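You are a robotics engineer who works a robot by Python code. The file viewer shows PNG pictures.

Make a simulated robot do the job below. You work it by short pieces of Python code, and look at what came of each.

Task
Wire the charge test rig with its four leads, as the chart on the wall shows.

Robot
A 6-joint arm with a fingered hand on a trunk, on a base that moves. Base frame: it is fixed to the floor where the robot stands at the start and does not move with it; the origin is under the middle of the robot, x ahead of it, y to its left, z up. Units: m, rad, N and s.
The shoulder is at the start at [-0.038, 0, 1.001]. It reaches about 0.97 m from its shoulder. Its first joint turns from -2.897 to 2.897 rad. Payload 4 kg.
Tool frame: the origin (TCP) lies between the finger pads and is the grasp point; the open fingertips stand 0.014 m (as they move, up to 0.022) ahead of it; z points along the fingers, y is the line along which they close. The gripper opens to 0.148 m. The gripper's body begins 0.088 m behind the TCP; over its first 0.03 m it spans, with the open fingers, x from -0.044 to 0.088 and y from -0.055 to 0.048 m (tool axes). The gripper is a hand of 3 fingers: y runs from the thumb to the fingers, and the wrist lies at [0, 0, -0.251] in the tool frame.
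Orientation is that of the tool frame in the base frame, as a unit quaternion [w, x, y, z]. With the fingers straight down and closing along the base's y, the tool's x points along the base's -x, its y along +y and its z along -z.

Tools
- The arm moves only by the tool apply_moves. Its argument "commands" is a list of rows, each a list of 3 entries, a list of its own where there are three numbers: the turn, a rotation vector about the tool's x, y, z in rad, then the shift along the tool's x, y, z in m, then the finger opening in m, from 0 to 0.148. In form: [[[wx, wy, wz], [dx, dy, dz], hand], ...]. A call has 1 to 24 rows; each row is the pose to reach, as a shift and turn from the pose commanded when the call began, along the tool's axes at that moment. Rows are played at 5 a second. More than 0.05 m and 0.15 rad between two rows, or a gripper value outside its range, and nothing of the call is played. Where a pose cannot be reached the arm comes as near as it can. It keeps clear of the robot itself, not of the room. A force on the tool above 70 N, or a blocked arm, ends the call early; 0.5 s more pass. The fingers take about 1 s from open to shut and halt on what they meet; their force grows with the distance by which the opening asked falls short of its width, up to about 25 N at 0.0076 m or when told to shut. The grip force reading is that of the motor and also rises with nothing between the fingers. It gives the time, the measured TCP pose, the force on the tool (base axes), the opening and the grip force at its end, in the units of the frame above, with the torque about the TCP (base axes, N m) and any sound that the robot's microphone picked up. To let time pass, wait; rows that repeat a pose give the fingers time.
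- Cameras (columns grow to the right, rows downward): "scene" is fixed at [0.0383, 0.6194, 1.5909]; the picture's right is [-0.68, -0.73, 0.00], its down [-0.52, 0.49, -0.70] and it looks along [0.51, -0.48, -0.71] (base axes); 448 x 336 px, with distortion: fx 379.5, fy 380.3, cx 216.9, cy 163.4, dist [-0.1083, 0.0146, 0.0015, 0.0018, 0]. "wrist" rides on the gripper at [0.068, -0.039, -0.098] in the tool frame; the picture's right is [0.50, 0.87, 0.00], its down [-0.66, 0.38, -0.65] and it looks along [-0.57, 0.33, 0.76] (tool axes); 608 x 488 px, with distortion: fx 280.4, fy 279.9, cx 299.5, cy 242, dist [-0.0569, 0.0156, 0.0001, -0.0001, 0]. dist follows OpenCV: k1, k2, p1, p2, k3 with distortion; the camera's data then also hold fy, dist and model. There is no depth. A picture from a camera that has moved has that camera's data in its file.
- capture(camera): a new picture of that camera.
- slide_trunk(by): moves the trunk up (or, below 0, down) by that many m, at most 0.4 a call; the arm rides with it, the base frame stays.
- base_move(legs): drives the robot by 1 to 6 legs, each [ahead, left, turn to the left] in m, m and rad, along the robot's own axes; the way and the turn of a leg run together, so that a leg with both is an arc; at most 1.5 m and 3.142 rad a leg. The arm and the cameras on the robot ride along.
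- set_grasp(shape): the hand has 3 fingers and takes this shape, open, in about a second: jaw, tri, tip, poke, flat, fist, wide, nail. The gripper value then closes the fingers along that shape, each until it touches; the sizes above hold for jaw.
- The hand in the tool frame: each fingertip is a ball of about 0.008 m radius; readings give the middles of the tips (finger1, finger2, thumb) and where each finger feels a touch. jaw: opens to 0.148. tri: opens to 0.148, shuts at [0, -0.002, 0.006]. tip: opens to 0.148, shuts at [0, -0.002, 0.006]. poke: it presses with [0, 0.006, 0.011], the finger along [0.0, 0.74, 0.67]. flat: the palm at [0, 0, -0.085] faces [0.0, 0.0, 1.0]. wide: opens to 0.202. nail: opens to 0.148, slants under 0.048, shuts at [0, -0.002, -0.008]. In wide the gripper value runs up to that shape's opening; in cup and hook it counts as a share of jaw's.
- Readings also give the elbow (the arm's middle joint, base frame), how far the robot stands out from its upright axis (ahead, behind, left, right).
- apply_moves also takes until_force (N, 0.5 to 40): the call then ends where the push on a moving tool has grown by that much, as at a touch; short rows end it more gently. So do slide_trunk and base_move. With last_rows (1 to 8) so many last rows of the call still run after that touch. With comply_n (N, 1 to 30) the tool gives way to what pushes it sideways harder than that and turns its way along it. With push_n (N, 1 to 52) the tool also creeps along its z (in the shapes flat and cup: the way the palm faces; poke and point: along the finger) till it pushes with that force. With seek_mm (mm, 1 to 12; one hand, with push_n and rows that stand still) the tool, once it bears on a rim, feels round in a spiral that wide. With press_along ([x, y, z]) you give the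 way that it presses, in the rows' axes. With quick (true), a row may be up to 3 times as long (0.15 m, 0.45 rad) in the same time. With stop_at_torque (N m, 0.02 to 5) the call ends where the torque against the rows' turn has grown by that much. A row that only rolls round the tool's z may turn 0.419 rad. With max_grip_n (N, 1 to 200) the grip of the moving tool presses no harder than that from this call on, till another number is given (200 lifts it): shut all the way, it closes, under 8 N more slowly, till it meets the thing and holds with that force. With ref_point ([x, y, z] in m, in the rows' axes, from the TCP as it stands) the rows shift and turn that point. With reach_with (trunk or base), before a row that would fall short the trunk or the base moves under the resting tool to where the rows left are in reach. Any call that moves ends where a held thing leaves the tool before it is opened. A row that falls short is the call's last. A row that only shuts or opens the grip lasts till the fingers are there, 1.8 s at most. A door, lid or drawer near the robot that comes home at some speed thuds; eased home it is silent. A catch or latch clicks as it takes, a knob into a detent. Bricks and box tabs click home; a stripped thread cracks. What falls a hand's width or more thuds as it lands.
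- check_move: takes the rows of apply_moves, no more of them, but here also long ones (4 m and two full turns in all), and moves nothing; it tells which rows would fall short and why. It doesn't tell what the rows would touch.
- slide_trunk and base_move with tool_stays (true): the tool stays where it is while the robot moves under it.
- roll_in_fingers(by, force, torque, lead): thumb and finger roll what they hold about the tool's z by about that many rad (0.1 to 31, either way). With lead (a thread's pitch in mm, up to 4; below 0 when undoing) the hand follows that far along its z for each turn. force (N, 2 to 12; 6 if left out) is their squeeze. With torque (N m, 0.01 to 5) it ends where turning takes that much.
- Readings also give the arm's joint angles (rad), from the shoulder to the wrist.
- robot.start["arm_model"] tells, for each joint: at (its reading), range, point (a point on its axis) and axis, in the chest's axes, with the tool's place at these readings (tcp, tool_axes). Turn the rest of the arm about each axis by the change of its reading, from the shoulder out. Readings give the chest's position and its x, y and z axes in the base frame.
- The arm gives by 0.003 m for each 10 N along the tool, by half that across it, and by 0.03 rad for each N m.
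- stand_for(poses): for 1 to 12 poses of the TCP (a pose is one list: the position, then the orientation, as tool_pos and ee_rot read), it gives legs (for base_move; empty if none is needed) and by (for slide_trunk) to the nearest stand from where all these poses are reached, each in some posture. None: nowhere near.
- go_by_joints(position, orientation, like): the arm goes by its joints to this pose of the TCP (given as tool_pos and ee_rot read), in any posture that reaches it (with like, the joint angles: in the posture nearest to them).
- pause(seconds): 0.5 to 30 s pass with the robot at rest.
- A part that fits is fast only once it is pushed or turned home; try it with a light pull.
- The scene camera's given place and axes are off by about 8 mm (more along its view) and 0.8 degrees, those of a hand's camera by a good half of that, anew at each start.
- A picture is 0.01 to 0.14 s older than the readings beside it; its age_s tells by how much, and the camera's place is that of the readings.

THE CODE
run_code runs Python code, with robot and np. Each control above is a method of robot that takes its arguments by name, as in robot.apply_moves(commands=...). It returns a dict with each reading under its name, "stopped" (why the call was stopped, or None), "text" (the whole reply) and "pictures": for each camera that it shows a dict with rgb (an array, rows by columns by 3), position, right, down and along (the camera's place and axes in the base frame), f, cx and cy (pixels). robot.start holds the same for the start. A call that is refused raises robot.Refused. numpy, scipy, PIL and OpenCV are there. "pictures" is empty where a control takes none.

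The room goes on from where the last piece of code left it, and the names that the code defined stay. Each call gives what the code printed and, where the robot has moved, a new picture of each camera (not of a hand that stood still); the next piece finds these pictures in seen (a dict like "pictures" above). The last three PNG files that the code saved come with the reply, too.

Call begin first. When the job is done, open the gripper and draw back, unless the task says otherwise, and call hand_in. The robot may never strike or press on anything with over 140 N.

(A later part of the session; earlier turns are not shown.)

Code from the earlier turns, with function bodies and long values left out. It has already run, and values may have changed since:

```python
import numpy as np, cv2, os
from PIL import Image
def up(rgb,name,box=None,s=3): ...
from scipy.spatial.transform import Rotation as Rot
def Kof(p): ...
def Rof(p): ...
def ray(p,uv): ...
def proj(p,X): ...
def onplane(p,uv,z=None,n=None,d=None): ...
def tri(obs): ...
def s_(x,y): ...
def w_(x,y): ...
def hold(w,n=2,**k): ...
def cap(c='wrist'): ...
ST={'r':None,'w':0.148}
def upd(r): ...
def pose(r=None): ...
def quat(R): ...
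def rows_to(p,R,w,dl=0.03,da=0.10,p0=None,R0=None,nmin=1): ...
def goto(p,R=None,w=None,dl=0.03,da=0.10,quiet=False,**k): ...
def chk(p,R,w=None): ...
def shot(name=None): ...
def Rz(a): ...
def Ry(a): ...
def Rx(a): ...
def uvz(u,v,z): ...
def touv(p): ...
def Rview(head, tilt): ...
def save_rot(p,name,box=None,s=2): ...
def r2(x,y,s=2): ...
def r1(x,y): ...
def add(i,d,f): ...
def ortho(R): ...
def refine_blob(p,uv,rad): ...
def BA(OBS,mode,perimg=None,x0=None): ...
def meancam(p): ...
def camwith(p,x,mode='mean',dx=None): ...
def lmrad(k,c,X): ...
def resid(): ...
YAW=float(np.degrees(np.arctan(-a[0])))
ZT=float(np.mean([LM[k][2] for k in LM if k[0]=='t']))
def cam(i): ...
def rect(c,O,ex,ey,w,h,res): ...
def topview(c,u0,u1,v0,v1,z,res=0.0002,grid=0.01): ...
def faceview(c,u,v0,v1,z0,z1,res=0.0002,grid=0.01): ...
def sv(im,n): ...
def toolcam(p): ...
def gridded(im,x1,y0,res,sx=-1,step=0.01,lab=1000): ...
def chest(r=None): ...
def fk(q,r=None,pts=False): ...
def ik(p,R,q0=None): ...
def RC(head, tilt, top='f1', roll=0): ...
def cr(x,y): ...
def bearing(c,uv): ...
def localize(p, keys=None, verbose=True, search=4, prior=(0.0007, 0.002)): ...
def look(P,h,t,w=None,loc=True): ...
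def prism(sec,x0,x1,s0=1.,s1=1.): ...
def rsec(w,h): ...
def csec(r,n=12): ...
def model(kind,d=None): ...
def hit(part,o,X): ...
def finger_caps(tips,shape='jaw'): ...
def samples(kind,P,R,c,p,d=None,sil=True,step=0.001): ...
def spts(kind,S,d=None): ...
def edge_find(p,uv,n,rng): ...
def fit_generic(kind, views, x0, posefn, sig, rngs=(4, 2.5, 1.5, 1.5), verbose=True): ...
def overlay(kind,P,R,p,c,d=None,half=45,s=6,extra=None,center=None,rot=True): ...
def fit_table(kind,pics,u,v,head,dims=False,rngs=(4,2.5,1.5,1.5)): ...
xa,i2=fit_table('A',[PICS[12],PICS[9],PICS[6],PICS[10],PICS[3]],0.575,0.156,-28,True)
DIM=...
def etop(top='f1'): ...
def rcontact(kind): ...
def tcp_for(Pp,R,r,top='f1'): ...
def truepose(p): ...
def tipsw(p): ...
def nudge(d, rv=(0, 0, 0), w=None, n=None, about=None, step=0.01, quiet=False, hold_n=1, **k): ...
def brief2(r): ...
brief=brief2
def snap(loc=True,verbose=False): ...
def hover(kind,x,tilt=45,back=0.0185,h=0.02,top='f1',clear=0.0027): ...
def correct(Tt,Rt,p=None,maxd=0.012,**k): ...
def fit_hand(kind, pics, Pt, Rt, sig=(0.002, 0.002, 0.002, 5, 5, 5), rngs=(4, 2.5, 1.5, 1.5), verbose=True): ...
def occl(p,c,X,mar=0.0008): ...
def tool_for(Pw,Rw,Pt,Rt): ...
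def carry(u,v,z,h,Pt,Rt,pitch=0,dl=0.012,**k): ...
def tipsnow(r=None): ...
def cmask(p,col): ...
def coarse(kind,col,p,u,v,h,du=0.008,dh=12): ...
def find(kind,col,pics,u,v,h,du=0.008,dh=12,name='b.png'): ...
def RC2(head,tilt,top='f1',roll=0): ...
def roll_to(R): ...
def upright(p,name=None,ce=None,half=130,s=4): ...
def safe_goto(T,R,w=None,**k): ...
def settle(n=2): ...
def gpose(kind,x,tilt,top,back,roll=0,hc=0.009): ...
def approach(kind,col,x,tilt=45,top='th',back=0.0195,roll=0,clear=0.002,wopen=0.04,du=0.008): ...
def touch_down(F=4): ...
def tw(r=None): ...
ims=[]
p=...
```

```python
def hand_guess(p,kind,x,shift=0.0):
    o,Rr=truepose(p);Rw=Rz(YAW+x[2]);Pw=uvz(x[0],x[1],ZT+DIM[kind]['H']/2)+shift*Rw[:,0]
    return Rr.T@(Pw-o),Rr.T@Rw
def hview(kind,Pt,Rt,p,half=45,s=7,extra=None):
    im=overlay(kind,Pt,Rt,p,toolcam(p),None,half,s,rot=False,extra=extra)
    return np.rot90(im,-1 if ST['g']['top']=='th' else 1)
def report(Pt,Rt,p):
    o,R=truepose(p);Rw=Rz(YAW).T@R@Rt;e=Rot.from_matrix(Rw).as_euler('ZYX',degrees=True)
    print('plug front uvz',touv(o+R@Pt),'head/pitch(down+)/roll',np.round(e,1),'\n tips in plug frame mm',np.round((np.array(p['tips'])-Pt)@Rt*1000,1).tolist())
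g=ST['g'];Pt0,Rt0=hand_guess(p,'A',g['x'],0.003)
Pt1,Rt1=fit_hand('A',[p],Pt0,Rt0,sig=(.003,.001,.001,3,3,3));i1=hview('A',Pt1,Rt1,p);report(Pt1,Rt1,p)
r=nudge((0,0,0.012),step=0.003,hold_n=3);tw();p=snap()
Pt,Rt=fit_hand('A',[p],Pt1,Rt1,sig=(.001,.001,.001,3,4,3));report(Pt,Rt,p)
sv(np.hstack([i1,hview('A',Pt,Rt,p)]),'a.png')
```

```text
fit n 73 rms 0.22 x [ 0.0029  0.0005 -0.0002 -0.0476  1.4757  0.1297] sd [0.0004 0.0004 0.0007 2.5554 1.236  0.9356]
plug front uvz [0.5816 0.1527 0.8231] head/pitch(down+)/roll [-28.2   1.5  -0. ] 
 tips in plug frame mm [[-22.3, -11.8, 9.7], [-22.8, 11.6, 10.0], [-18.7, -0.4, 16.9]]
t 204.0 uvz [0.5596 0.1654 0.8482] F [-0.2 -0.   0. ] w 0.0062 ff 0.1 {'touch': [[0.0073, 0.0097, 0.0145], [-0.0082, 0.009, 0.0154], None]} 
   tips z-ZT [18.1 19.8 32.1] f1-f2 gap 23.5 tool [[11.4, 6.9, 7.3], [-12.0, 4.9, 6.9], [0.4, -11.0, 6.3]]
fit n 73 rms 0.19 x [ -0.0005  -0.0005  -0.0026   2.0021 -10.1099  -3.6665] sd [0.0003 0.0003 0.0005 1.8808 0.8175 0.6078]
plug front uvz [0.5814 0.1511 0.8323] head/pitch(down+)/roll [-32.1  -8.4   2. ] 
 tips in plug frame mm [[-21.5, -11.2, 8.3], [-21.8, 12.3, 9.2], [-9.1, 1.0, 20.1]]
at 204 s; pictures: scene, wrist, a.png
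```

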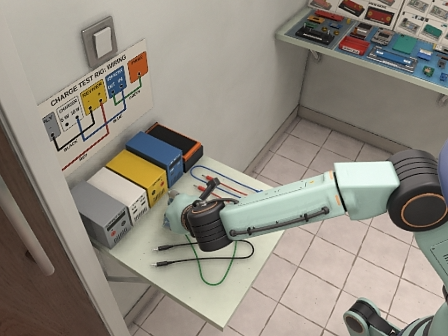

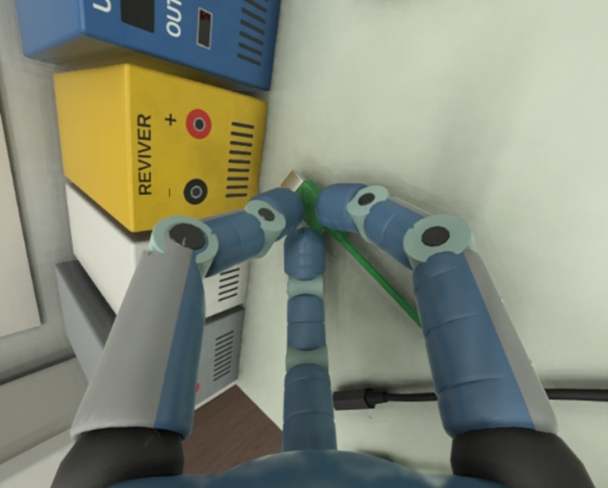

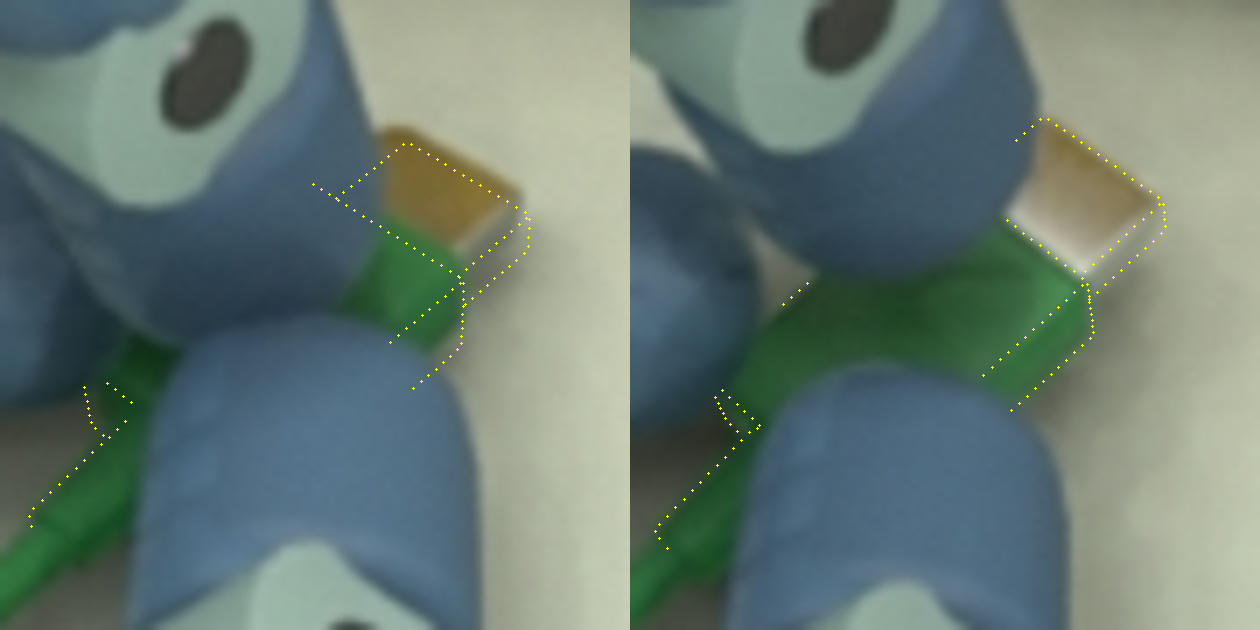

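```python
def release_table(w=0.024,up=0.03):
    r=nudge((0,0,-0.02),step=0.001,until_force=1.5,hold_n=0,quiet=True);tw()
    r=nudge((0,0,0.002),w=w,n=2,hold_n=4,quiet=True)
    r=nudge((0,0,up),hold_n=1,quiet=True)
nudge((-0.004,0.002,0),n=2,hold_n=0,quiet=True)
release_table(0.026,0.02)
p=approach('A','g',(0.578,0.154,-30),tilt=46,back=0.018,wopen=0.044,clear=0.002)
touch_down(4)
def close_stages(stages):
    ims=[]
    for w,dz in stages:
        r=nudge((0,0,dz),w=w,n=2,hold_n=3);tw();p=snap(loc=False);ims.append(upright(p,half=70,s=2.8))
    sv(np.hstack(ims),'c.png');return p
p=close_stages([(0.0205,-0.0012),(0.017,-0.0012),(0.0135,-0.0008),(0.010,0)])
g=ST['g'];Pt0,Rt0=hand_guess(p,'A',g['x'],0.003)
r=nudge((0,0,0.010),step=0.003,hold_n=3);tw();p=snap()
Pt,Rt=fit_hand('A',[p],Pt0+Rt0@[0,0,0.002],Rt0,sig=(.002,.001,.002,3,4,3));report(Pt,Rt,p)
sv(hview('A',Pt,Rt,p),'a.png')
```

```text
t 207.1 uvz [0.5548 0.1643 0.8447] F [-0.7 -1.4  4. ] w 0.0059 ff 0.0 {'touch': [None, [-0.0029, 0.0015, 0.0071], None], 'stopped in row 6': "the force on the tool changed by as much as was asked; the commanded pose now lies on the row's line, as far along as the tool got"} STOP:stopped in row 6: the force on the tool changed by as much as was asked; the commanded pose now lies on the row's line, as far along as the tool got
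   tips z-ZT [14.7 23.1 29.8] f1-f2 gap 12.3 tool [[1.1, 10.8, 2.8], [-3.9, -0.4, 2.7], [-0.1, -13.0, 6.8]]
fit n 134 rms 0.24 x [  0.5808   0.1541 -30.8611] sd [0.0001 0.0001 0.1994]
corr mm [ 1.3  0.1 -9. ] deg [ 0.1 -0.4 -0.5]
corr mm [-0.5 -1.4 -2.7] deg [-0.2  0.  -0.5]
left [-0.6  0.2  9.6] [-0.695, 0.447, 0.0, 1.37, -1.089, 0.913, -1.58]
   tips z-ZT [17.5 18.1 38.9] f1-f2 gap 34.8 tool [[17.6, 10.2, 5.7], [-17.2, 9.0, 6.2], [0.1, -20.4, 6.7]]
t 217.9 uvz [0.5665 0.1617 0.8406] F [ 0.2 -0.   2. ] w 0.0238 ff 0.1 {'touch': [[0.0137, 0.0128, 0.0149], [-0.0137, 0.0121, 0.0158], None], 'stopped in row 13': "the force on the tool changed by as much as was asked; the commanded pose now lies on the row's line, as far along as the tool got"} STOP:stopped in row 13: the force on the tool changed by as much as was asked; the commanded pose now lies on the row's line, as far along as the tool got
t 218.6 uvz [0.5665 0.162  0.8411] F [ 0.2 -0.3  2.1] w 0.0238 ff 0.1 {'touch': [[0.0143, 0.0126, 0.0151], [-0.0139, 0.0137, 0.0158], None]} 
   tips z-ZT [ 9.7 10.1 31.1] f1-f2 gap 33.7 tool [[16.7, 9.4, 6.5], [-17.0, 9.4, 6.0], [0.1, -20.4, 6.7]]
t 220.1 uvz [0.5673 0.1616 0.8399] F [ 0.8 -0.3  2.3] w 0.0213 ff 0.1 {'touch': [[0.0117, 0.0119, 0.0148], [-0.0125, 0.0122, 0.0145], None]} 
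   tips z-ZT [ 9.6  9.  29.4] f1-f2 gap 32.0 tool [[16.0, 8.7, 5.6], [-16.0, 8.9, 6.5], [-0.1, -19.4, 6.4]]
t 221.8 uvz [0.5674 0.1613 0.8399] F [ 0.7 -0.9  3.5] w 0.0164 ff 0.1 {'touch': [[0.0119, 0.0106, 0.0137], [-0.011, 0.0117, 0.0141], None]} 
   tips z-ZT [ 9.3  9.3 28.3] f1-f2 gap 31.0 tool [[15.5, 8.6, 6.1], [-15.5, 8.7, 6.2], [0.2, -16.8, 5.3]]
t 222.9 uvz [0.5677 0.1612 0.838 ] F [ 0.4 -0.   1.8] w 0.0134 ff 0.0 {'touch': [[0.0108, 0.0086, 0.0092], [-0.0093, 0.0082, 0.0106], None]} 
   tips z-ZT [ 9.6  9.4 24.3] f1-f2 gap 27.6 tool [[13.7, 6.2, 5.5], [-13.9, 5.9, 6.2], [-0.1, -15.1, 6.5]]
t 224.4 uvz [0.5676 0.1613 0.8379] F [ 0.4 -0.1  1.3] w 0.0098 ff 0.0 {'touch': [[0.0087, 0.0069, 0.0097], [-0.0093, 0.007, 0.0096], None]} 
   tips z-ZT [ 9.5  9.5 22.3] f1-f2 gap 28.2 tool [[14.4, 4.7, 7.1], [-13.8, 5.1, 6.8], [-0.7, -12.3, 6.3]]
t 226.3 uvz [0.5655 0.1631 0.8452] F [ 0.2  0.2 -0.4] w 0.0104 ff 0.0 {'touch': [[0.0088, 0.0085, 0.0076], [-0.0087, 0.0077, 0.0084], None]} 
   tips z-ZT [15.5 15.4 29.6] f1-f2 gap 26.7 tool [[13.1, 7.3, 6.2], [-13.6, 7.0, 6.8], [-0.7, -12.3, 6.3]]
few landmarks 1
fit n 80 rms 0.24 x [ 0.0022 -0.0006 -0.0034 -1.3505  2.0779 -0.0604] sd [0.0003 0.0003 0.0006 1.6475 0.8301 0.5987]
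plug front uvz [0.5831 0.1519 0.8293] head/pitch(down+)/roll [-30.9   2.2  -1.4] 
 tips in plug frame mm [[-20.8, -13.2, 5.0], [-20.1, 13.5, 5.5], [-7.7, 0.2, 19.9]]
at 227 s; pictures: scene, wrist, b.png, c.png, a.png
```

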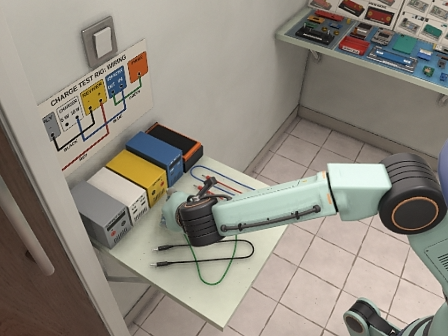

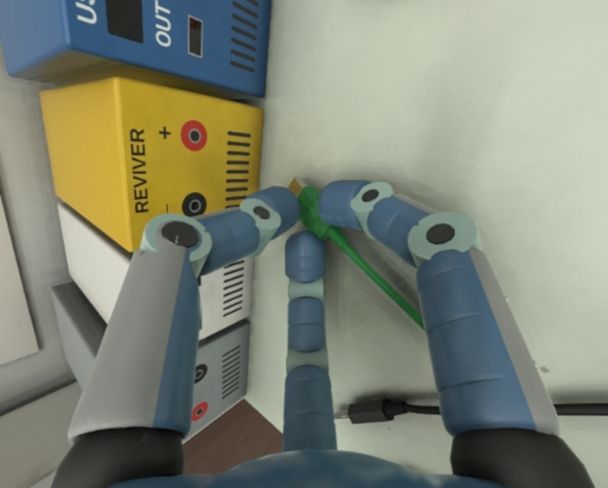

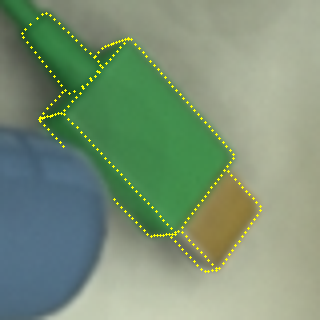

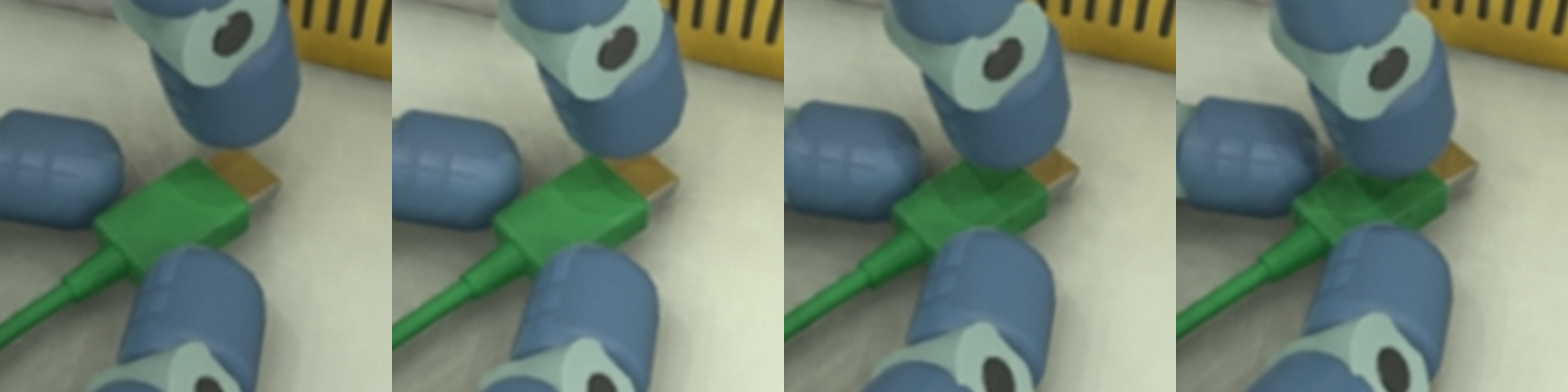

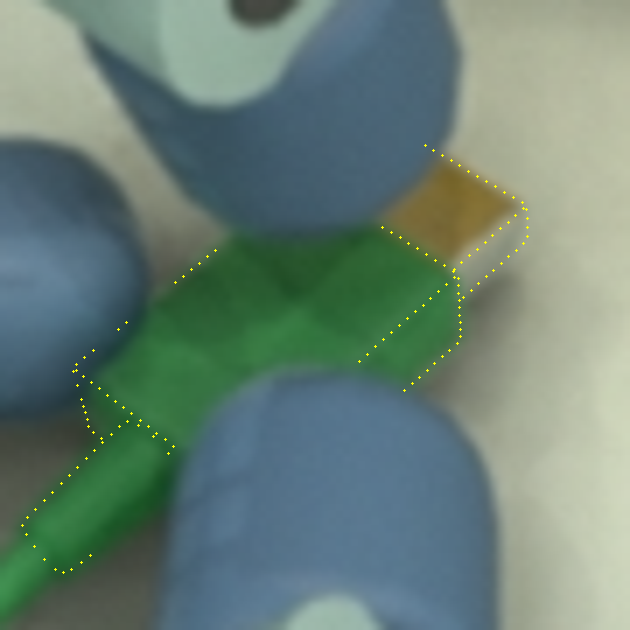

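```python
SV={'S+':0.3062,'S-':0.2722,'C18':0.2011,'R-':0.1611,'R+':0.1270,'OUT':0.0860,'IN':0.0560,'PH':-0.0101};ZS=0.8650;UF=0.6249
def carry2(u,v,z,h,dl=0.012,**k):
    T,R=tool_for(uvz(u,v,z),Rz(YAW+h),ST['Pt'],ST['Rt'])
    return safe_goto(T,R,dl=dl,da=0.06,**k)
def refit(p,sig=(.001,.0007,.001,2,3,2),rngs=(3,2,1.5,1.5),verbose=True):
    k=ST['g']['kind'];ST['Pt'],ST['Rt']=fit_hand(k,[p],ST['Pt'],ST['Rt'],sig=sig,rngs=rngs,verbose=verbose)
    if verbose: report(ST['Pt'],ST['Rt'],p)
    return hview(k,ST['Pt'],ST['Rt'],p)
ST['Pt'],ST['Rt']=Pt,Rt
carry2(0.585,0.125,0.855,-15)
carry2(UF-0.0092-0.008,SV['OUT'],ZS,0)
settle(3);tw();p=snap(verbose=True);sv(refit(p),'b.png');upright(p,'a.png',half=150,s=3.5);print(ST['r']['joint angles'])
```

```text
t 228.2 uvz [0.5653 0.1284 0.8708] F [-0.7 -0.  -0.5] w 0.0104 ff 0.2 {'touch': [[0.0073, 0.0099, 0.014], [-0.0076, 0.0093, 0.0147], None]} 
t 229.7 uvz [0.5873 0.0863 0.8781] F [-0.1 -0.1  0.9] w 0.0103 ff 0.0 {} 
   tips z-ZT [49.3 49.9 62.7] f1-f2 gap 21.4 tool [[10.4, 6.1, 5.5], [-11.0, 5.3, 6.2], [-0.7, -12.3, 6.3]]
loc 4 dx [ 0.0002  0.0001  0.001  -0.0009 -0.0008 -0.0004] res {'IN': 0.1, 't5': 0.2, 't8': 0.2, 't9': 0.1}
fit n 65 rms 0.18 x [-0.      0.0002  0.0007 -0.2366  5.5224 -3.3459] sd [0.0004 0.0004 0.0007 1.9662 1.8141 1.378 ]
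plug front uvz [0.6082 0.0851 0.8629] head/pitch(down+)/roll [-3.7  5.4 -0.7] 
 tips in plug frame mm [[-20.4, -11.1, 5.1], [-20.6, 10.3, 6.0], [-9.5, 0.2, 19.8]]
[-0.38, 0.246, 0.0, 1.581, -0.567, 0.278, -2.55]
at 231 s; pictures: scene, wrist, b.png, a.png
```

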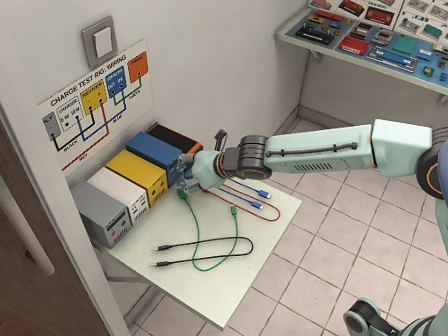

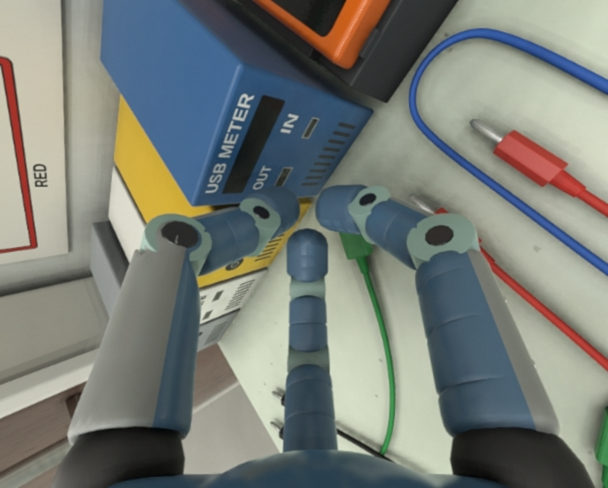

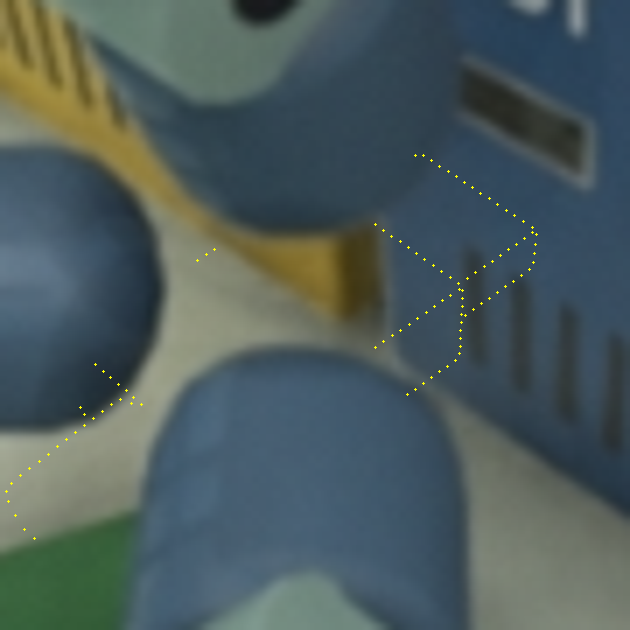

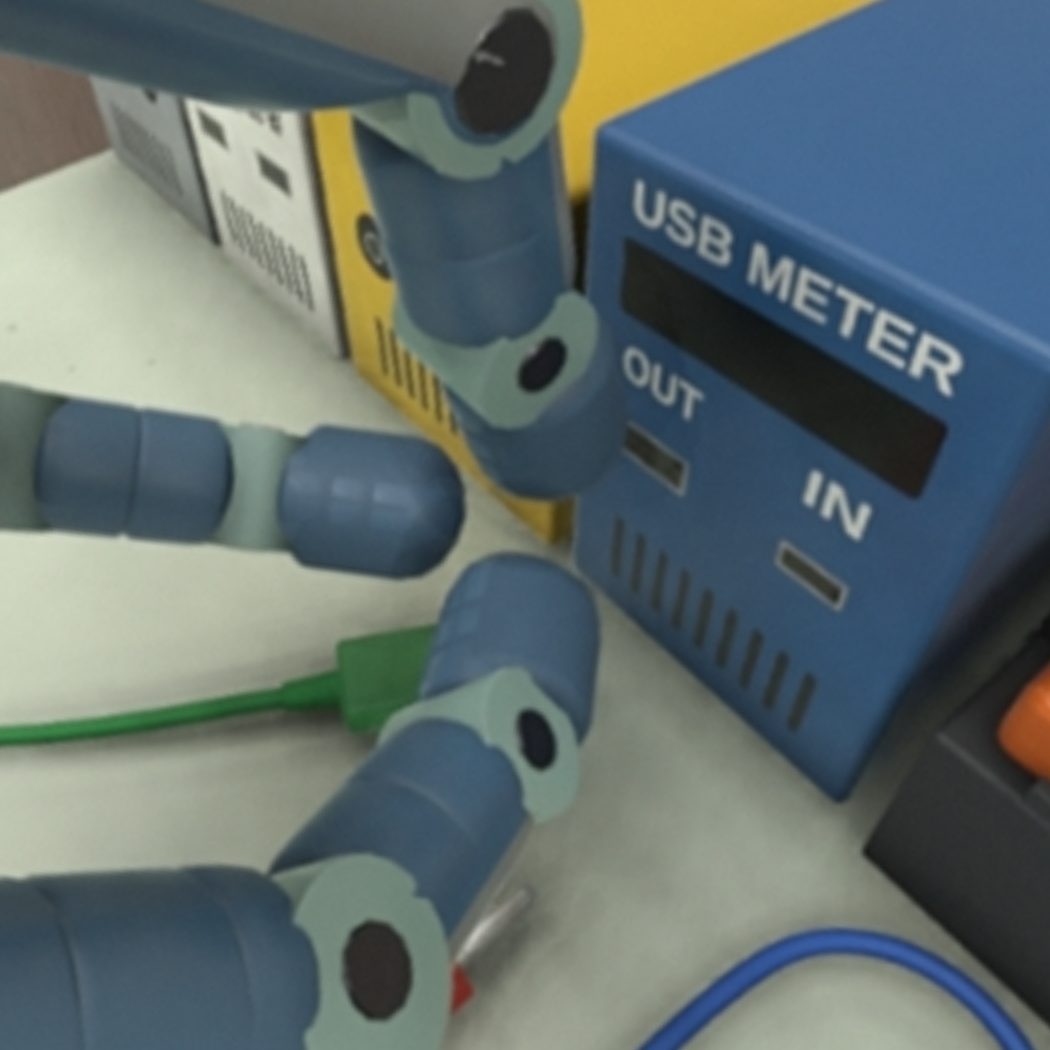

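```python
nudge((-0.05,0.02,0.03),w=0.04,hold_n=1)
safe_goto(uvz(0.50,0.11,0.96),RC(-10,40,'th'))
roll_to(pose()[1]@Rz(-120))
safe_goto(uvz(0.53,0.12,0.90),RC(-10,45,'f1'),0.06);settle(3);p=snap(verbose=True)
sv(topview(cam(p),0.45,0.63,0.0,0.22,ZT+0.004,0.00025),'a.png')
```

```text
t 232.4 uvz [0.5373 0.1039 0.9084] F [ 0.1  0.3 -0.9] w 0.0405 ff 0.0 {} 
t 233.5 uvz [0.5    0.1113 0.9609] F [-0.  -0.1 -0.6] w 0.0405 ff 0.1 {} 
t 237.2 uvz [0.4996 0.1122 0.9614] F [-0.9 -1.3 -0.2] w 0.0405 ff 0.2 {} 
[-0.562, 0.054, 0.0, 1.573, -0.627, 0.735, 1.838]
t 238.4 uvz [0.5317 0.1183 0.9009] F [-0.   0.2 -0.6] w 0.0605 ff 0.1 {} 
loc 6 dx [-0.0002  0.0001 -0.0004 -0.0008  0.0008  0.0002] res {'R-': 0.1, 'R+': 0.0, 'OUT': 0.2, 't0': 0.2, 't4': 0.3, 't7': 0.2}
at 239 s; pictures: scene, wrist, a.png
```

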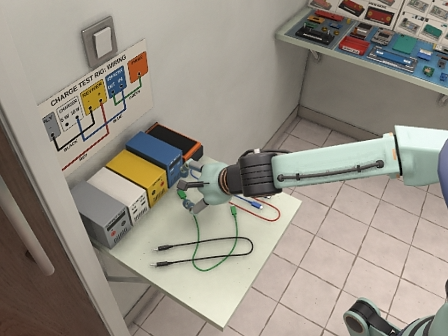

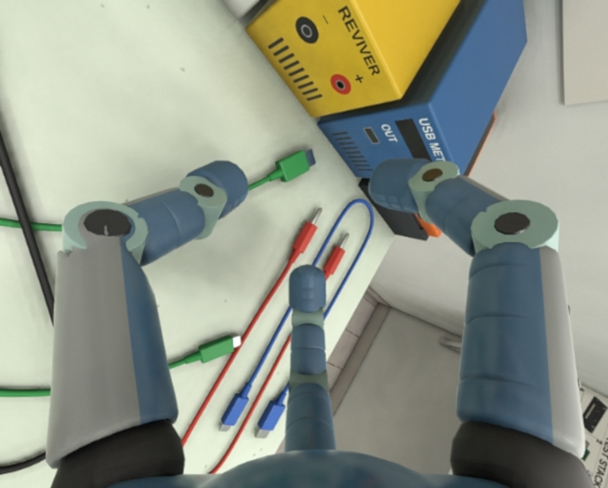

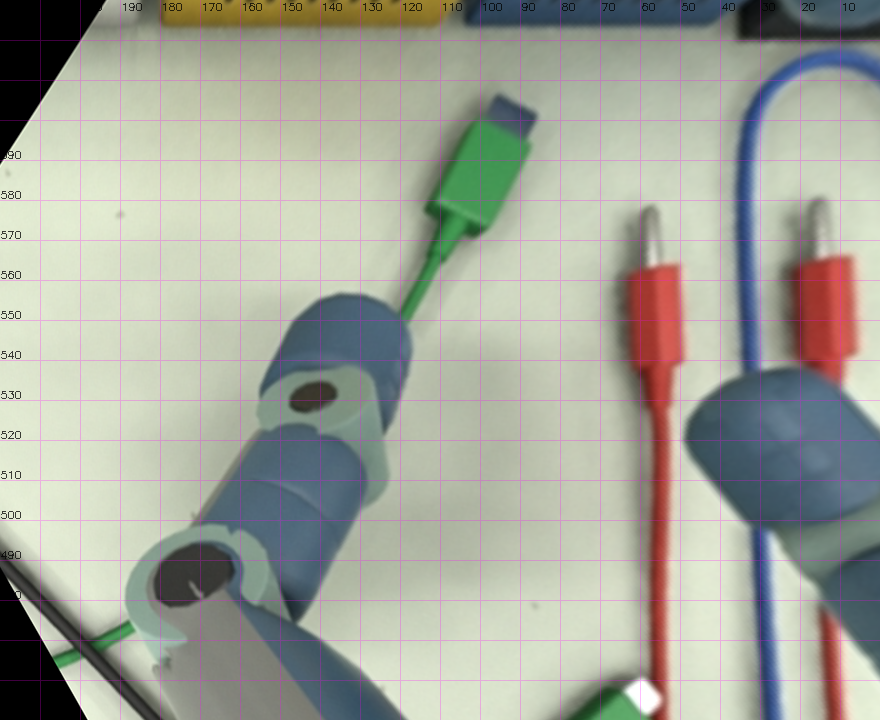

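```python
xA=find('A','g',[p],0.596,0.095,-27)
p=approach('A','g',xA,tilt=45,top='f1',back=0.0175,roll=1.5,wopen=0.036,clear=0.0018)
touch_down(3)
r=nudge((0,0,0.0008),n=1,hold_n=2);tw();p0=snap()
r=nudge((0,0,-0.0025),w=0.010,n=3,hold_n=4,max_grip_n=10);tw();p=snap()
g=ST['g'];ST['Pt'],ST['Rt']=hand_guess(p,'A',g['x'],0.001)
i1=refit(p,sig=(.002,.001,.002,5,4,4),rngs=(4,3,2,1.5))
sv(np.hstack([upright(p0,half=70,s=4.5),upright(p,half=70,s=4.5)]),'c.png');sv(i1,'a.png')
```

```text
fit n 141 rms 0.29 x [  0.5956   0.0953 -27.5488] sd [0.0001 0.0001 0.2296]
fit n 111 rms 0.25 x [  0.5955   0.095  -27.3183] sd [0.0001 0.0001 0.2656]
corr mm [-1.9 -0.6 -9. ] deg [0.3 0.6 0.2]
corr mm [-0.3  0.2 -4.1] deg [-0.3 -0.3  0.2]
left [ 0.3 -0.1  9. ] [-0.557, 0.384, 0.0, 1.44, -1.037, 0.731, 2.477]
   tips z-ZT [37.8 16.3 17.3] f1-f2 gap 33.7 tool [[16.5, 10.7, 6.2], [-17.2, 9.9, 6.5], [0.5, -20.3, 6.4]]
t 247.8 uvz [0.581  0.1033 0.8409] F [-0.1  0.9  1. ] w 0.0239 ff 0.1 {'touch': [None, None, [-0.0047, -0.0208, 0.0151]], 'stopped in row 12': "the force on the tool changed by as much as was asked; the commanded pose now lies on the row's line, as far along as the tool got"} STOP:stopped in row 12: the force on the tool changed by as much as was asked; the commanded pose now lies on the row's line, as far along as the tool got
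t 248.8 uvz [0.5808 0.1034 0.8411] F [-0.3 -0.2  0.6] w 0.0235 ff 0.1 {'touch': [None, None, [-0.0047, -0.0205, 0.0148]]} 
   tips z-ZT [30.5  9.   9.9] f1-f2 gap 33.7 tool [[16.5, 10.7, 6.2], [-17.2, 9.9, 6.5], [0.2, -20.3, 6.3]]
t 249.4 uvz [0.5825 0.1029 0.8417] F [0.3 0.1 0.8] w 0.0237 ff 0.0 {'touch': [None, None, [-0.0049, -0.0223, 0.0157]]} 
   tips z-ZT [31.1  9.6 10.6] f1-f2 gap 33.7 tool [[16.5, 10.7, 6.2], [-17.2, 9.9, 6.5], [0.2, -20.3, 6.3]]
t 251.2 uvz [0.5815 0.1035 0.838 ] F [-0.1  0.7  1.9] w 0.013 ff 10.5 {'touch': [None, [-0.0093, 0.0064, 0.0112], [-0.0027, -0.0092, 0.0078]]} 
   tips z-ZT [19.7 14.4 11.8] f1-f2 gap 15.0 tool [[2.7, 1.4, 0.5], [-7.8, 11.7, 3.6], [0.6, -11.7, 3.7]]
fit n 74 rms 0.22 x [ 0.0011 -0.001  -0.0003 -6.9398 -0.7464  2.2721] sd [0.0003 0.0004 0.0006 2.4146 1.0386 0.8178]
plug front uvz [0.5971 0.0937 0.8236] head/pitch(down+)/roll [-25.   -0.6  -7. ] 
 tips in plug frame mm [[-14.3, -1.1, 17.1], [-15.5, -14.4, 10.1], [-17.6, 10.4, 10.5]]
at 251 s; pictures: scene, wrist, b.png, c.png, a.png
```

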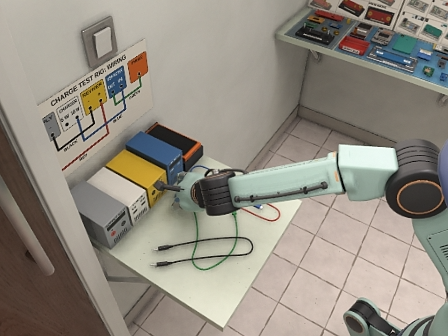

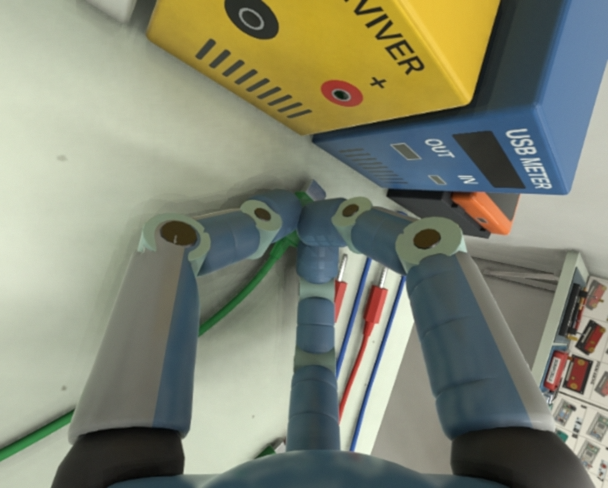

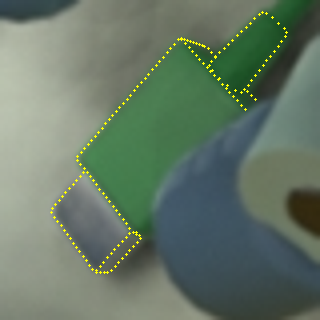

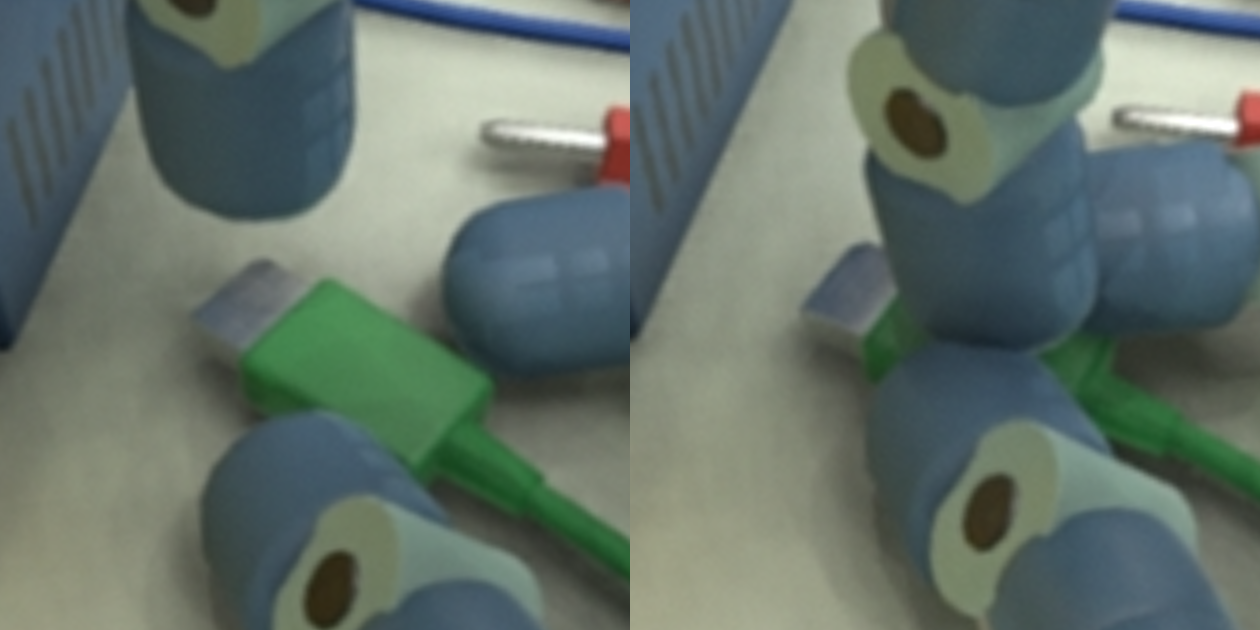

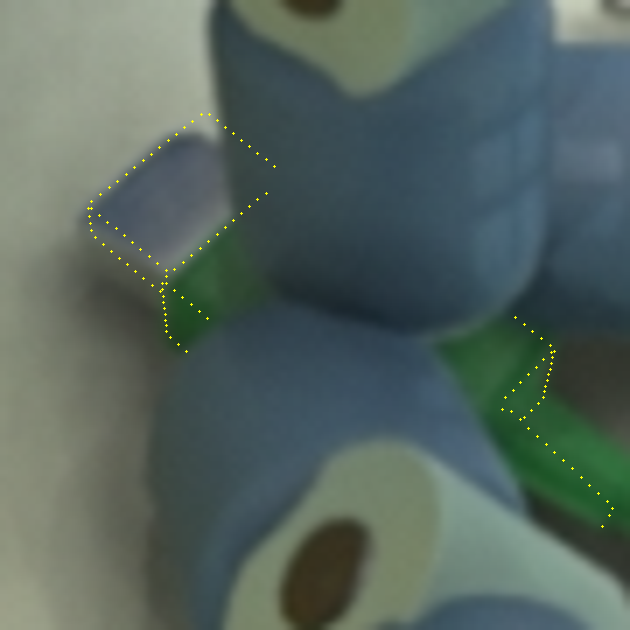

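```python
def fit_score(kind,P,R,p):
    c=toolcam(p);S=samples(kind,P,R,c,p,None)
    X,T=spts(kind,S);uv=proj(c,P+X@R.T);t=proj(c,P+(X+1e-4*T)@R.T)-uv;t/=np.linalg.norm(t,axis=1)[:,None];n=np.c_[-t[:,1],t[:,0]]
    off,g=edge_find(p,uv,n,2.0);return float(np.mean(np.exp(-off**2/0.5)*np.clip(g/6,0,1))),len(S)
def multi(p,rolls=(-20,-10,0,10,20),dzs=(-0.002,0,0.002),sig=(.002,.001,.002,5,5,4)):
    k=ST['g']['kind'];out=[]
    for ro in rolls:
        for dz in dzs:
            P,R=fit_hand(k,[p],ST['Pt']+ST['Rt']@[0,0,dz],ST['Rt']@Rx(ro),sig=sig,rngs=(3,2,1.5),verbose=False);out.append((fit_score(k,P,R,p)[0],ro,dz,P,R))
    out.sort(key=lambda t:-t[0]);return out
r=nudge((0,0,0.008),step=0.002,hold_n=3);tw();r=upd(robot.pause(seconds=3));brief(r);tw();p=snap()
out=multi(p)
for o in out[:4]: print(o[:3]);report(o[3],o[4],p)
raw=np.rot90(np.array(Image.fromarray(p['rgb']).crop((260,165,350,255)).resize((630,630),Image.BICUBIC)))
sv(np.hstack([raw,hview('A',out[0][3],out[0][4],p)]),'a.png')
```

```text
t 252.8 uvz [0.5812 0.1022 0.8464] F [0.1 0.  0.1] w 0.0143 ff 4.1 {'touch': [None, [-0.0099, 0.0016, 0.0125], [-0.0049, -0.0133, 0.0133]]} 
   tips z-ZT [31.9 20.3 18.8] f1-f2 gap 18.5 tool [[9.2, 6.2, 3.2], [-9.2, 8.0, 4.1], [-0.3, -12.2, 4.6]]
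t 255.8 uvz [0.5812 0.1023 0.8464] F [-0.  -0.1 -0.2] w 0.0139 ff 4.6 {'touch': [None, [-0.0096, 0.0021, 0.013], [-0.0048, -0.0129, 0.0132]]} 
   tips z-ZT [31.3 20.3 18.8] f1-f2 gap 17.8 tool [[8.2, 4.8, 2.5], [-9.2, 8.0, 4.1], [-0.3, -12.2, 4.6]]
(0.6008990495021865, 10, -0.002)
plug front uvz [0.5974 0.0961 0.8278] head/pitch(down+)/roll [-22.2  -2.3   0.4] 
 tips in plug frame mm [[-6.5, -1.0, 23.3], [-16.3, -11.5, 12.9], [-15.7, 10.5, 11.1]]
(0.5816169908686695, 0, -0.002)
plug front uvz [0.5974 0.0958 0.8276] head/pitch(down+)/roll [-22.8  -1.8  -3.7] 
 tips in plug frame mm [[-6.8, -2.5, 23.4], [-16.3, -12.3, 12.1], [-16.0, 9.7, 11.9]]
(0.553826541465966, 10, 0)
plug front uvz [0.5974 0.0958 0.8278] head/pitch(down+)/roll [-22.5  -2.2   0.2] 
 tips in plug frame mm [[-6.5, -0.9, 23.3], [-16.2, -11.4, 12.8], [-15.8, 10.6, 11.1]]
(0.5444725407212271, 0, 0)
plug front uvz [0.5973 0.0952 0.8274] head/pitch(down+)/roll [-23.8  -1.9  -5.8] 
 tips in plug frame mm [[-6.8, -2.9, 23.5], [-16.2, -12.5, 11.9], [-16.2, 9.6, 12.5]]
at 256 s; pictures: scene, wrist, a.png
```

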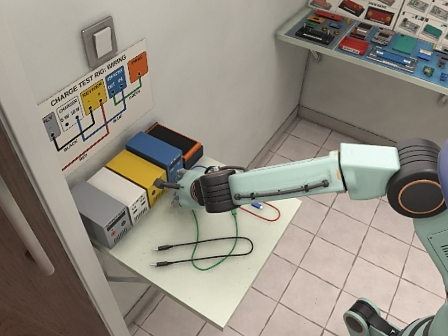

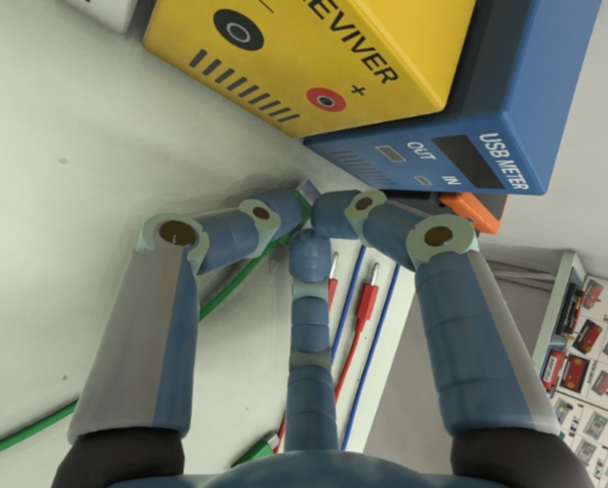

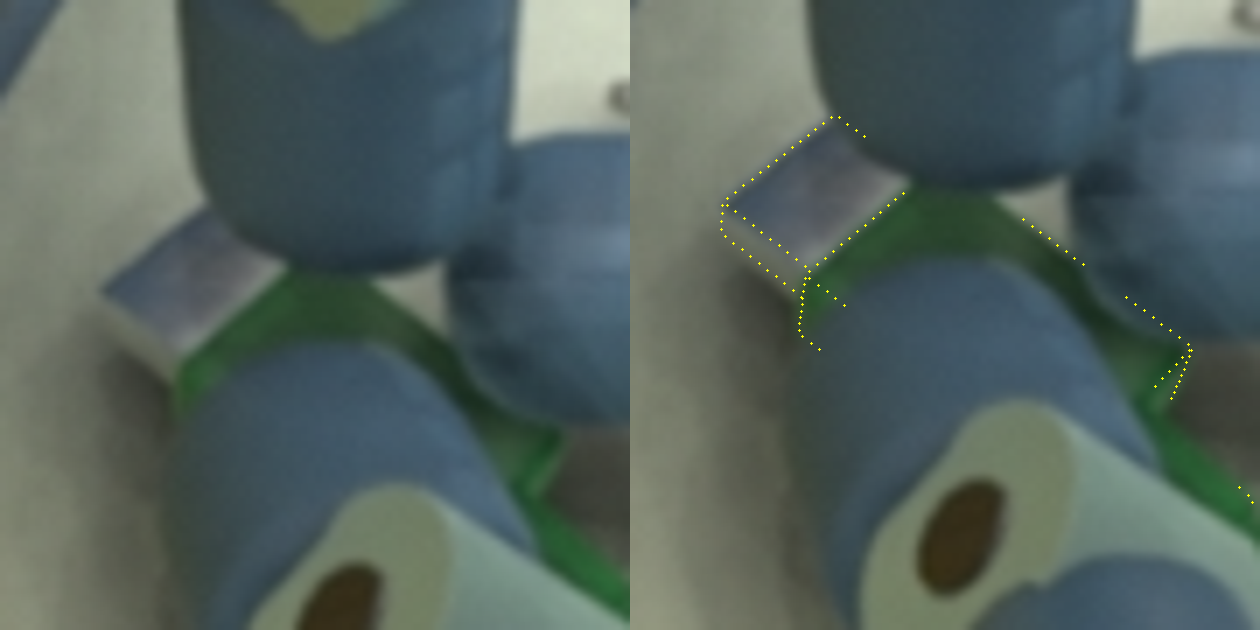

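```python
ST['Pt'],ST['Rt']=out[0][3],out[0][4]
carry2(UF-0.0092-0.006,0.090,ZT+0.0085,0,dl=0.006)
settle(3);tw();p=snap();ims=[refit(p)]
r=nudge((0.012,0,0),step=0.0006,until_force=1.5,hold_n=0);tw();r=settle();brief(r);p=snap();ims.append(refit(p))
sv(np.hstack(ims),'a.png')
```

```text
t 257.7 uvz [0.5932 0.0898 0.8465] F [ 0.9 -0.6  0.6] w 0.0139 ff 4.6 {'touch': [None, [-0.0103, 0.0023, 0.0136], [-0.005, -0.0129, 0.0135]]} 
   tips z-ZT [31.  20.5 18.3] f1-f2 gap 17.8 tool [[8.2, 4.8, 2.5], [-9.2, 8.0, 4.1], [-0.7, -13.6, 4.3]]
few landmarks 2
fit n 77 rms 0.21 x [-0.0003  0.0004  0.0001 -0.5928  2.6247 -2.8683] sd [0.0002 0.0003 0.0005 1.4824 0.7783 0.5355]
plug front uvz [0.6092 0.0891 0.8279] head/pitch(down+)/roll [-2.5  2.5 -0.7] 
 tips in plug frame mm [[-7.2, -1.3, 23.6], [-16.0, -12.1, 12.6], [-17.3, 10.9, 10.5]]
t 262.2 uvz [0.6025 0.0907 0.8465] F [-0.3  0.3  0.6] w 0.0145 ff 5.9 {'touch': [None, [-0.0077, 0.003, 0.0115], [-0.0051, -0.0129, 0.0139]], 'stopped in row 16': "the force on the tool changed by as much as was asked; the commanded pose now lies on the row's line, as far along as the tool got"} STOP:stopped in row 16: the force on the tool changed by as much as was asked; the commanded pose now lies on the row's line, as far along as the tool got
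   tips z-ZT [30.9 22.2 18.4] f1-f2 gap 14.8 tool [[6.9, 4.8, 1.7], [-7.5, 7.7, 3.2], [-0.7, -13.6, 4.3]]
t 263.1 uvz [0.6027 0.0903 0.8487] F [-0.3 -0.  -0.2] w 0.0135 ff 4.2 {'touch': [[0.0299, 0.0156, -0.0041], [-0.0073, 0.0025, 0.011], [-0.0047, -0.0134, 0.0145]]} 
few landmarks 2
fit n 70 rms 0.19 x [-0.0023 -0.0008  0.      0.0089 -0.8459 -1.3186] sd [0.0002 0.0003 0.0005 1.8732 1.8851 1.0424]
plug front uvz [0.6154 0.0887 0.8297] head/pitch(down+)/roll [-3.8  1.7 -0.7] 
 tips in plug frame mm [[-4.0, -0.3, 22.7], [-12.9, -10.3, 14.1], [-15.1, 11.7, 10.5]]
at 263 s; pictures: scene, wrist, a.png
```

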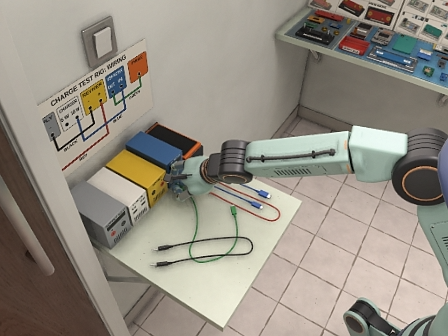

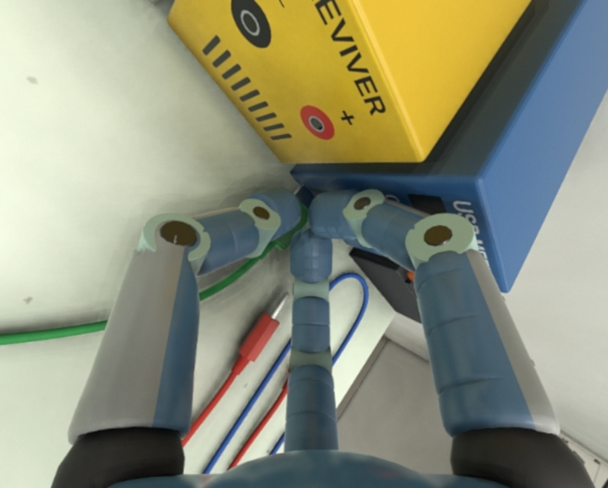

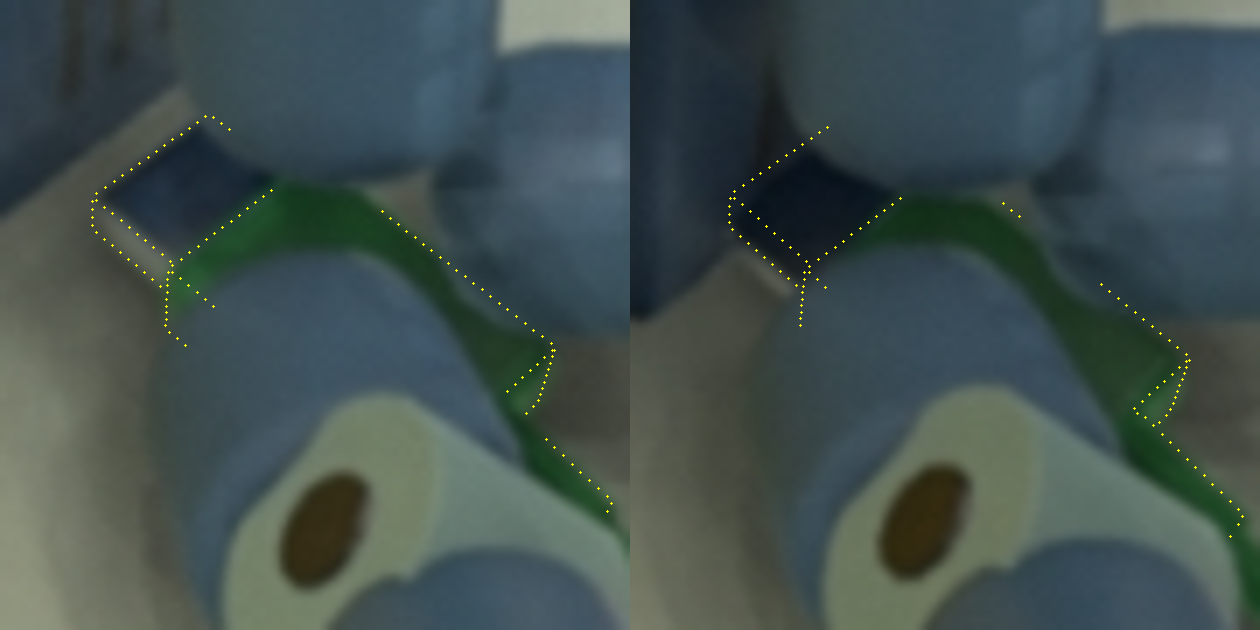

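```python
nudge((-0.03,0.012,-0.001),rv=(0,0,-10),step=0.004,hold_n=1)
release_table(0.028,0.03)
safe_goto(uvz(0.545,0.195,0.87),RC(0,45,'f1',-3),0.03);settle(3);p=snap()
r=nudge((0,0,-0.02),step=0.004,hold_n=1,quiet=True)
r=nudge((0,0,-0.02),step=0.001,until_force=4,hold_n=0,quiet=True);r=settle(3);brief(r);tw()
for i in range(6):
    r=nudge((0,0.003,0),n=2,hold_n=2);tw()
r=nudge((0,0,0.03),hold_n=2)
```

```text
t 265.2 uvz [0.5709 0.101  0.8472] F [-0.9  0.3  1. ] w 0.014 ff 4.1 {'touch': [None, [-0.0084, 0.0018, 0.0113], [-0.0052, -0.0129, 0.0137]]} 
t 266.8 uvz [0.5701 0.1022 0.8436] F [0.2 0.5 0.2] w 0.0139 ff 4.4 {'touch': [None, [-0.0075, 0.0029, 0.0125], [-0.004, -0.013, 0.0137]], 'stopped in row 6': "the force on the tool changed by as much as was asked; the commanded pose now lies on the row's line, as far along as the tool got"} STOP:stopped in row 6: the force on the tool changed by as much as was asked; the commanded pose now lies on the row's line, as far along as the tool got
   tips z-ZT [28.7 18.1 16.1] f1-f2 gap 17.0 tool [[8.6, 5.3, 2.3], [-8.2, 7.4, 4.0], [-0.1, -11.7, 4.7]]
t 271.0 uvz [0.5441 0.1967 0.8676] F [ 0.4  0.6 -0.9] w 0.0291 ff 0.2 {} 
t 275.9 uvz [0.5426 0.1967 0.842 ] F [-0.1 -0.8  2.3] w 0.029 ff 0.1 {'touch': [None, None, [-0.0048, -0.024, 0.0149]], 'stopped in row 10': "the force on the tool changed by as much as was asked; the commanded pose now lies on the row's line, as far along as the tool got"} STOP:stopped in row 10: the force on the tool changed by as much as was asked; the commanded pose now lies on the row's line, as far along as the tool got
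t 276.9 uvz [0.5429 0.1961 0.8422] F [0.3 0.2 3.3] w 0.0294 ff 0.1 {'touch': [None, None, [-0.0054, -0.0256, 0.0147]]} 
   tips z-ZT [34.8 10.2  8.5] f1-f2 gap 40.0 tool [[20.5, 11.5, 5.6], [-19.5, 10.6, 6.5], [0.1, -22.9, 6.7]]
t 278.0 uvz [0.5439 0.1982 0.8436] F [ 0.1 -1.1  2.8] w 0.0289 ff 0.1 {'touch': [None, None, [-0.0048, -0.0241, 0.015]]} 
   tips z-ZT [36.2 11.6  9.8] f1-f2 gap 40.0 tool [[20.5, 11.5, 5.6], [-19.5, 10.6, 6.5], [0.1, -22.9, 6.7]]
t 278.9 uvz [0.5429 0.2035 0.8438] F [-0.  -0.5  1.6] w 0.029 ff 0.2 {'touch': [None, None, [-0.0047, -0.0254, 0.0139]]} 
   tips z-ZT [36.3 11.8  9.2] f1-f2 gap 40.0 tool [[20.5, 11.5, 5.6], [-19.5, 10.6, 6.5], [-0.7, -24.8, 6.2]]
t 279.8 uvz [0.5432 0.2043 0.8428] F [-0.2 -1.   2.8] w 0.0286 ff 0.1 {'touch': [None, None, [-0.0053, -0.0244, 0.0148]]} 
   tips z-ZT [35.3 10.8  8.8] f1-f2 gap 40.0 tool [[20.5, 11.5, 5.6], [-19.5, 10.6, 6.5], [-0.9, -23.3, 6.0]]
t 281.1 uvz [0.5433 0.208  0.8418] F [-0.3 -1.1  2.9] w 0.029 ff 0.0 {'touch': [None, None, [-0.0045, -0.0251, 0.0151]]} 
   tips z-ZT [34.3  9.8  7.8] f1-f2 gap 40.0 tool [[20.5, 11.5, 5.6], [-19.5, 10.6, 6.5], [-0.9, -23.3, 6.0]]
t 282.0 uvz [0.5429 0.2099 0.8427] F [-0.3 -1.4  3.2] w 0.0299 ff 0.0 {'touch': [None, None, [-0.005, -0.0247, 0.0153]]} 
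   tips z-ZT [35.2 10.7  8.7] f1-f2 gap 40.0 tool [[20.5, 11.5, 5.6], [-19.5, 10.6, 6.5], [-0.9, -23.3, 6.0]]
t 282.9 uvz [0.5436 0.2136 0.8426] F [ 0.  -1.   2.2] w 0.0297 ff 0.0 {'touch': [None, None, [-0.0052, -0.0256, 0.0148]]} 
   tips z-ZT [35.2 10.6  8.6] f1-f2 gap 40.0 tool [[20.5, 11.5, 5.6], [-19.5, 10.6, 6.5], [-0.9, -23.3, 6.0]]
t 284.0 uvz [0.5421 0.2133 0.872 ] F [-0.2  0.   0.6] w 0.0284 ff 0.1 {}
at 284 s; pictures: scene, wrist
```

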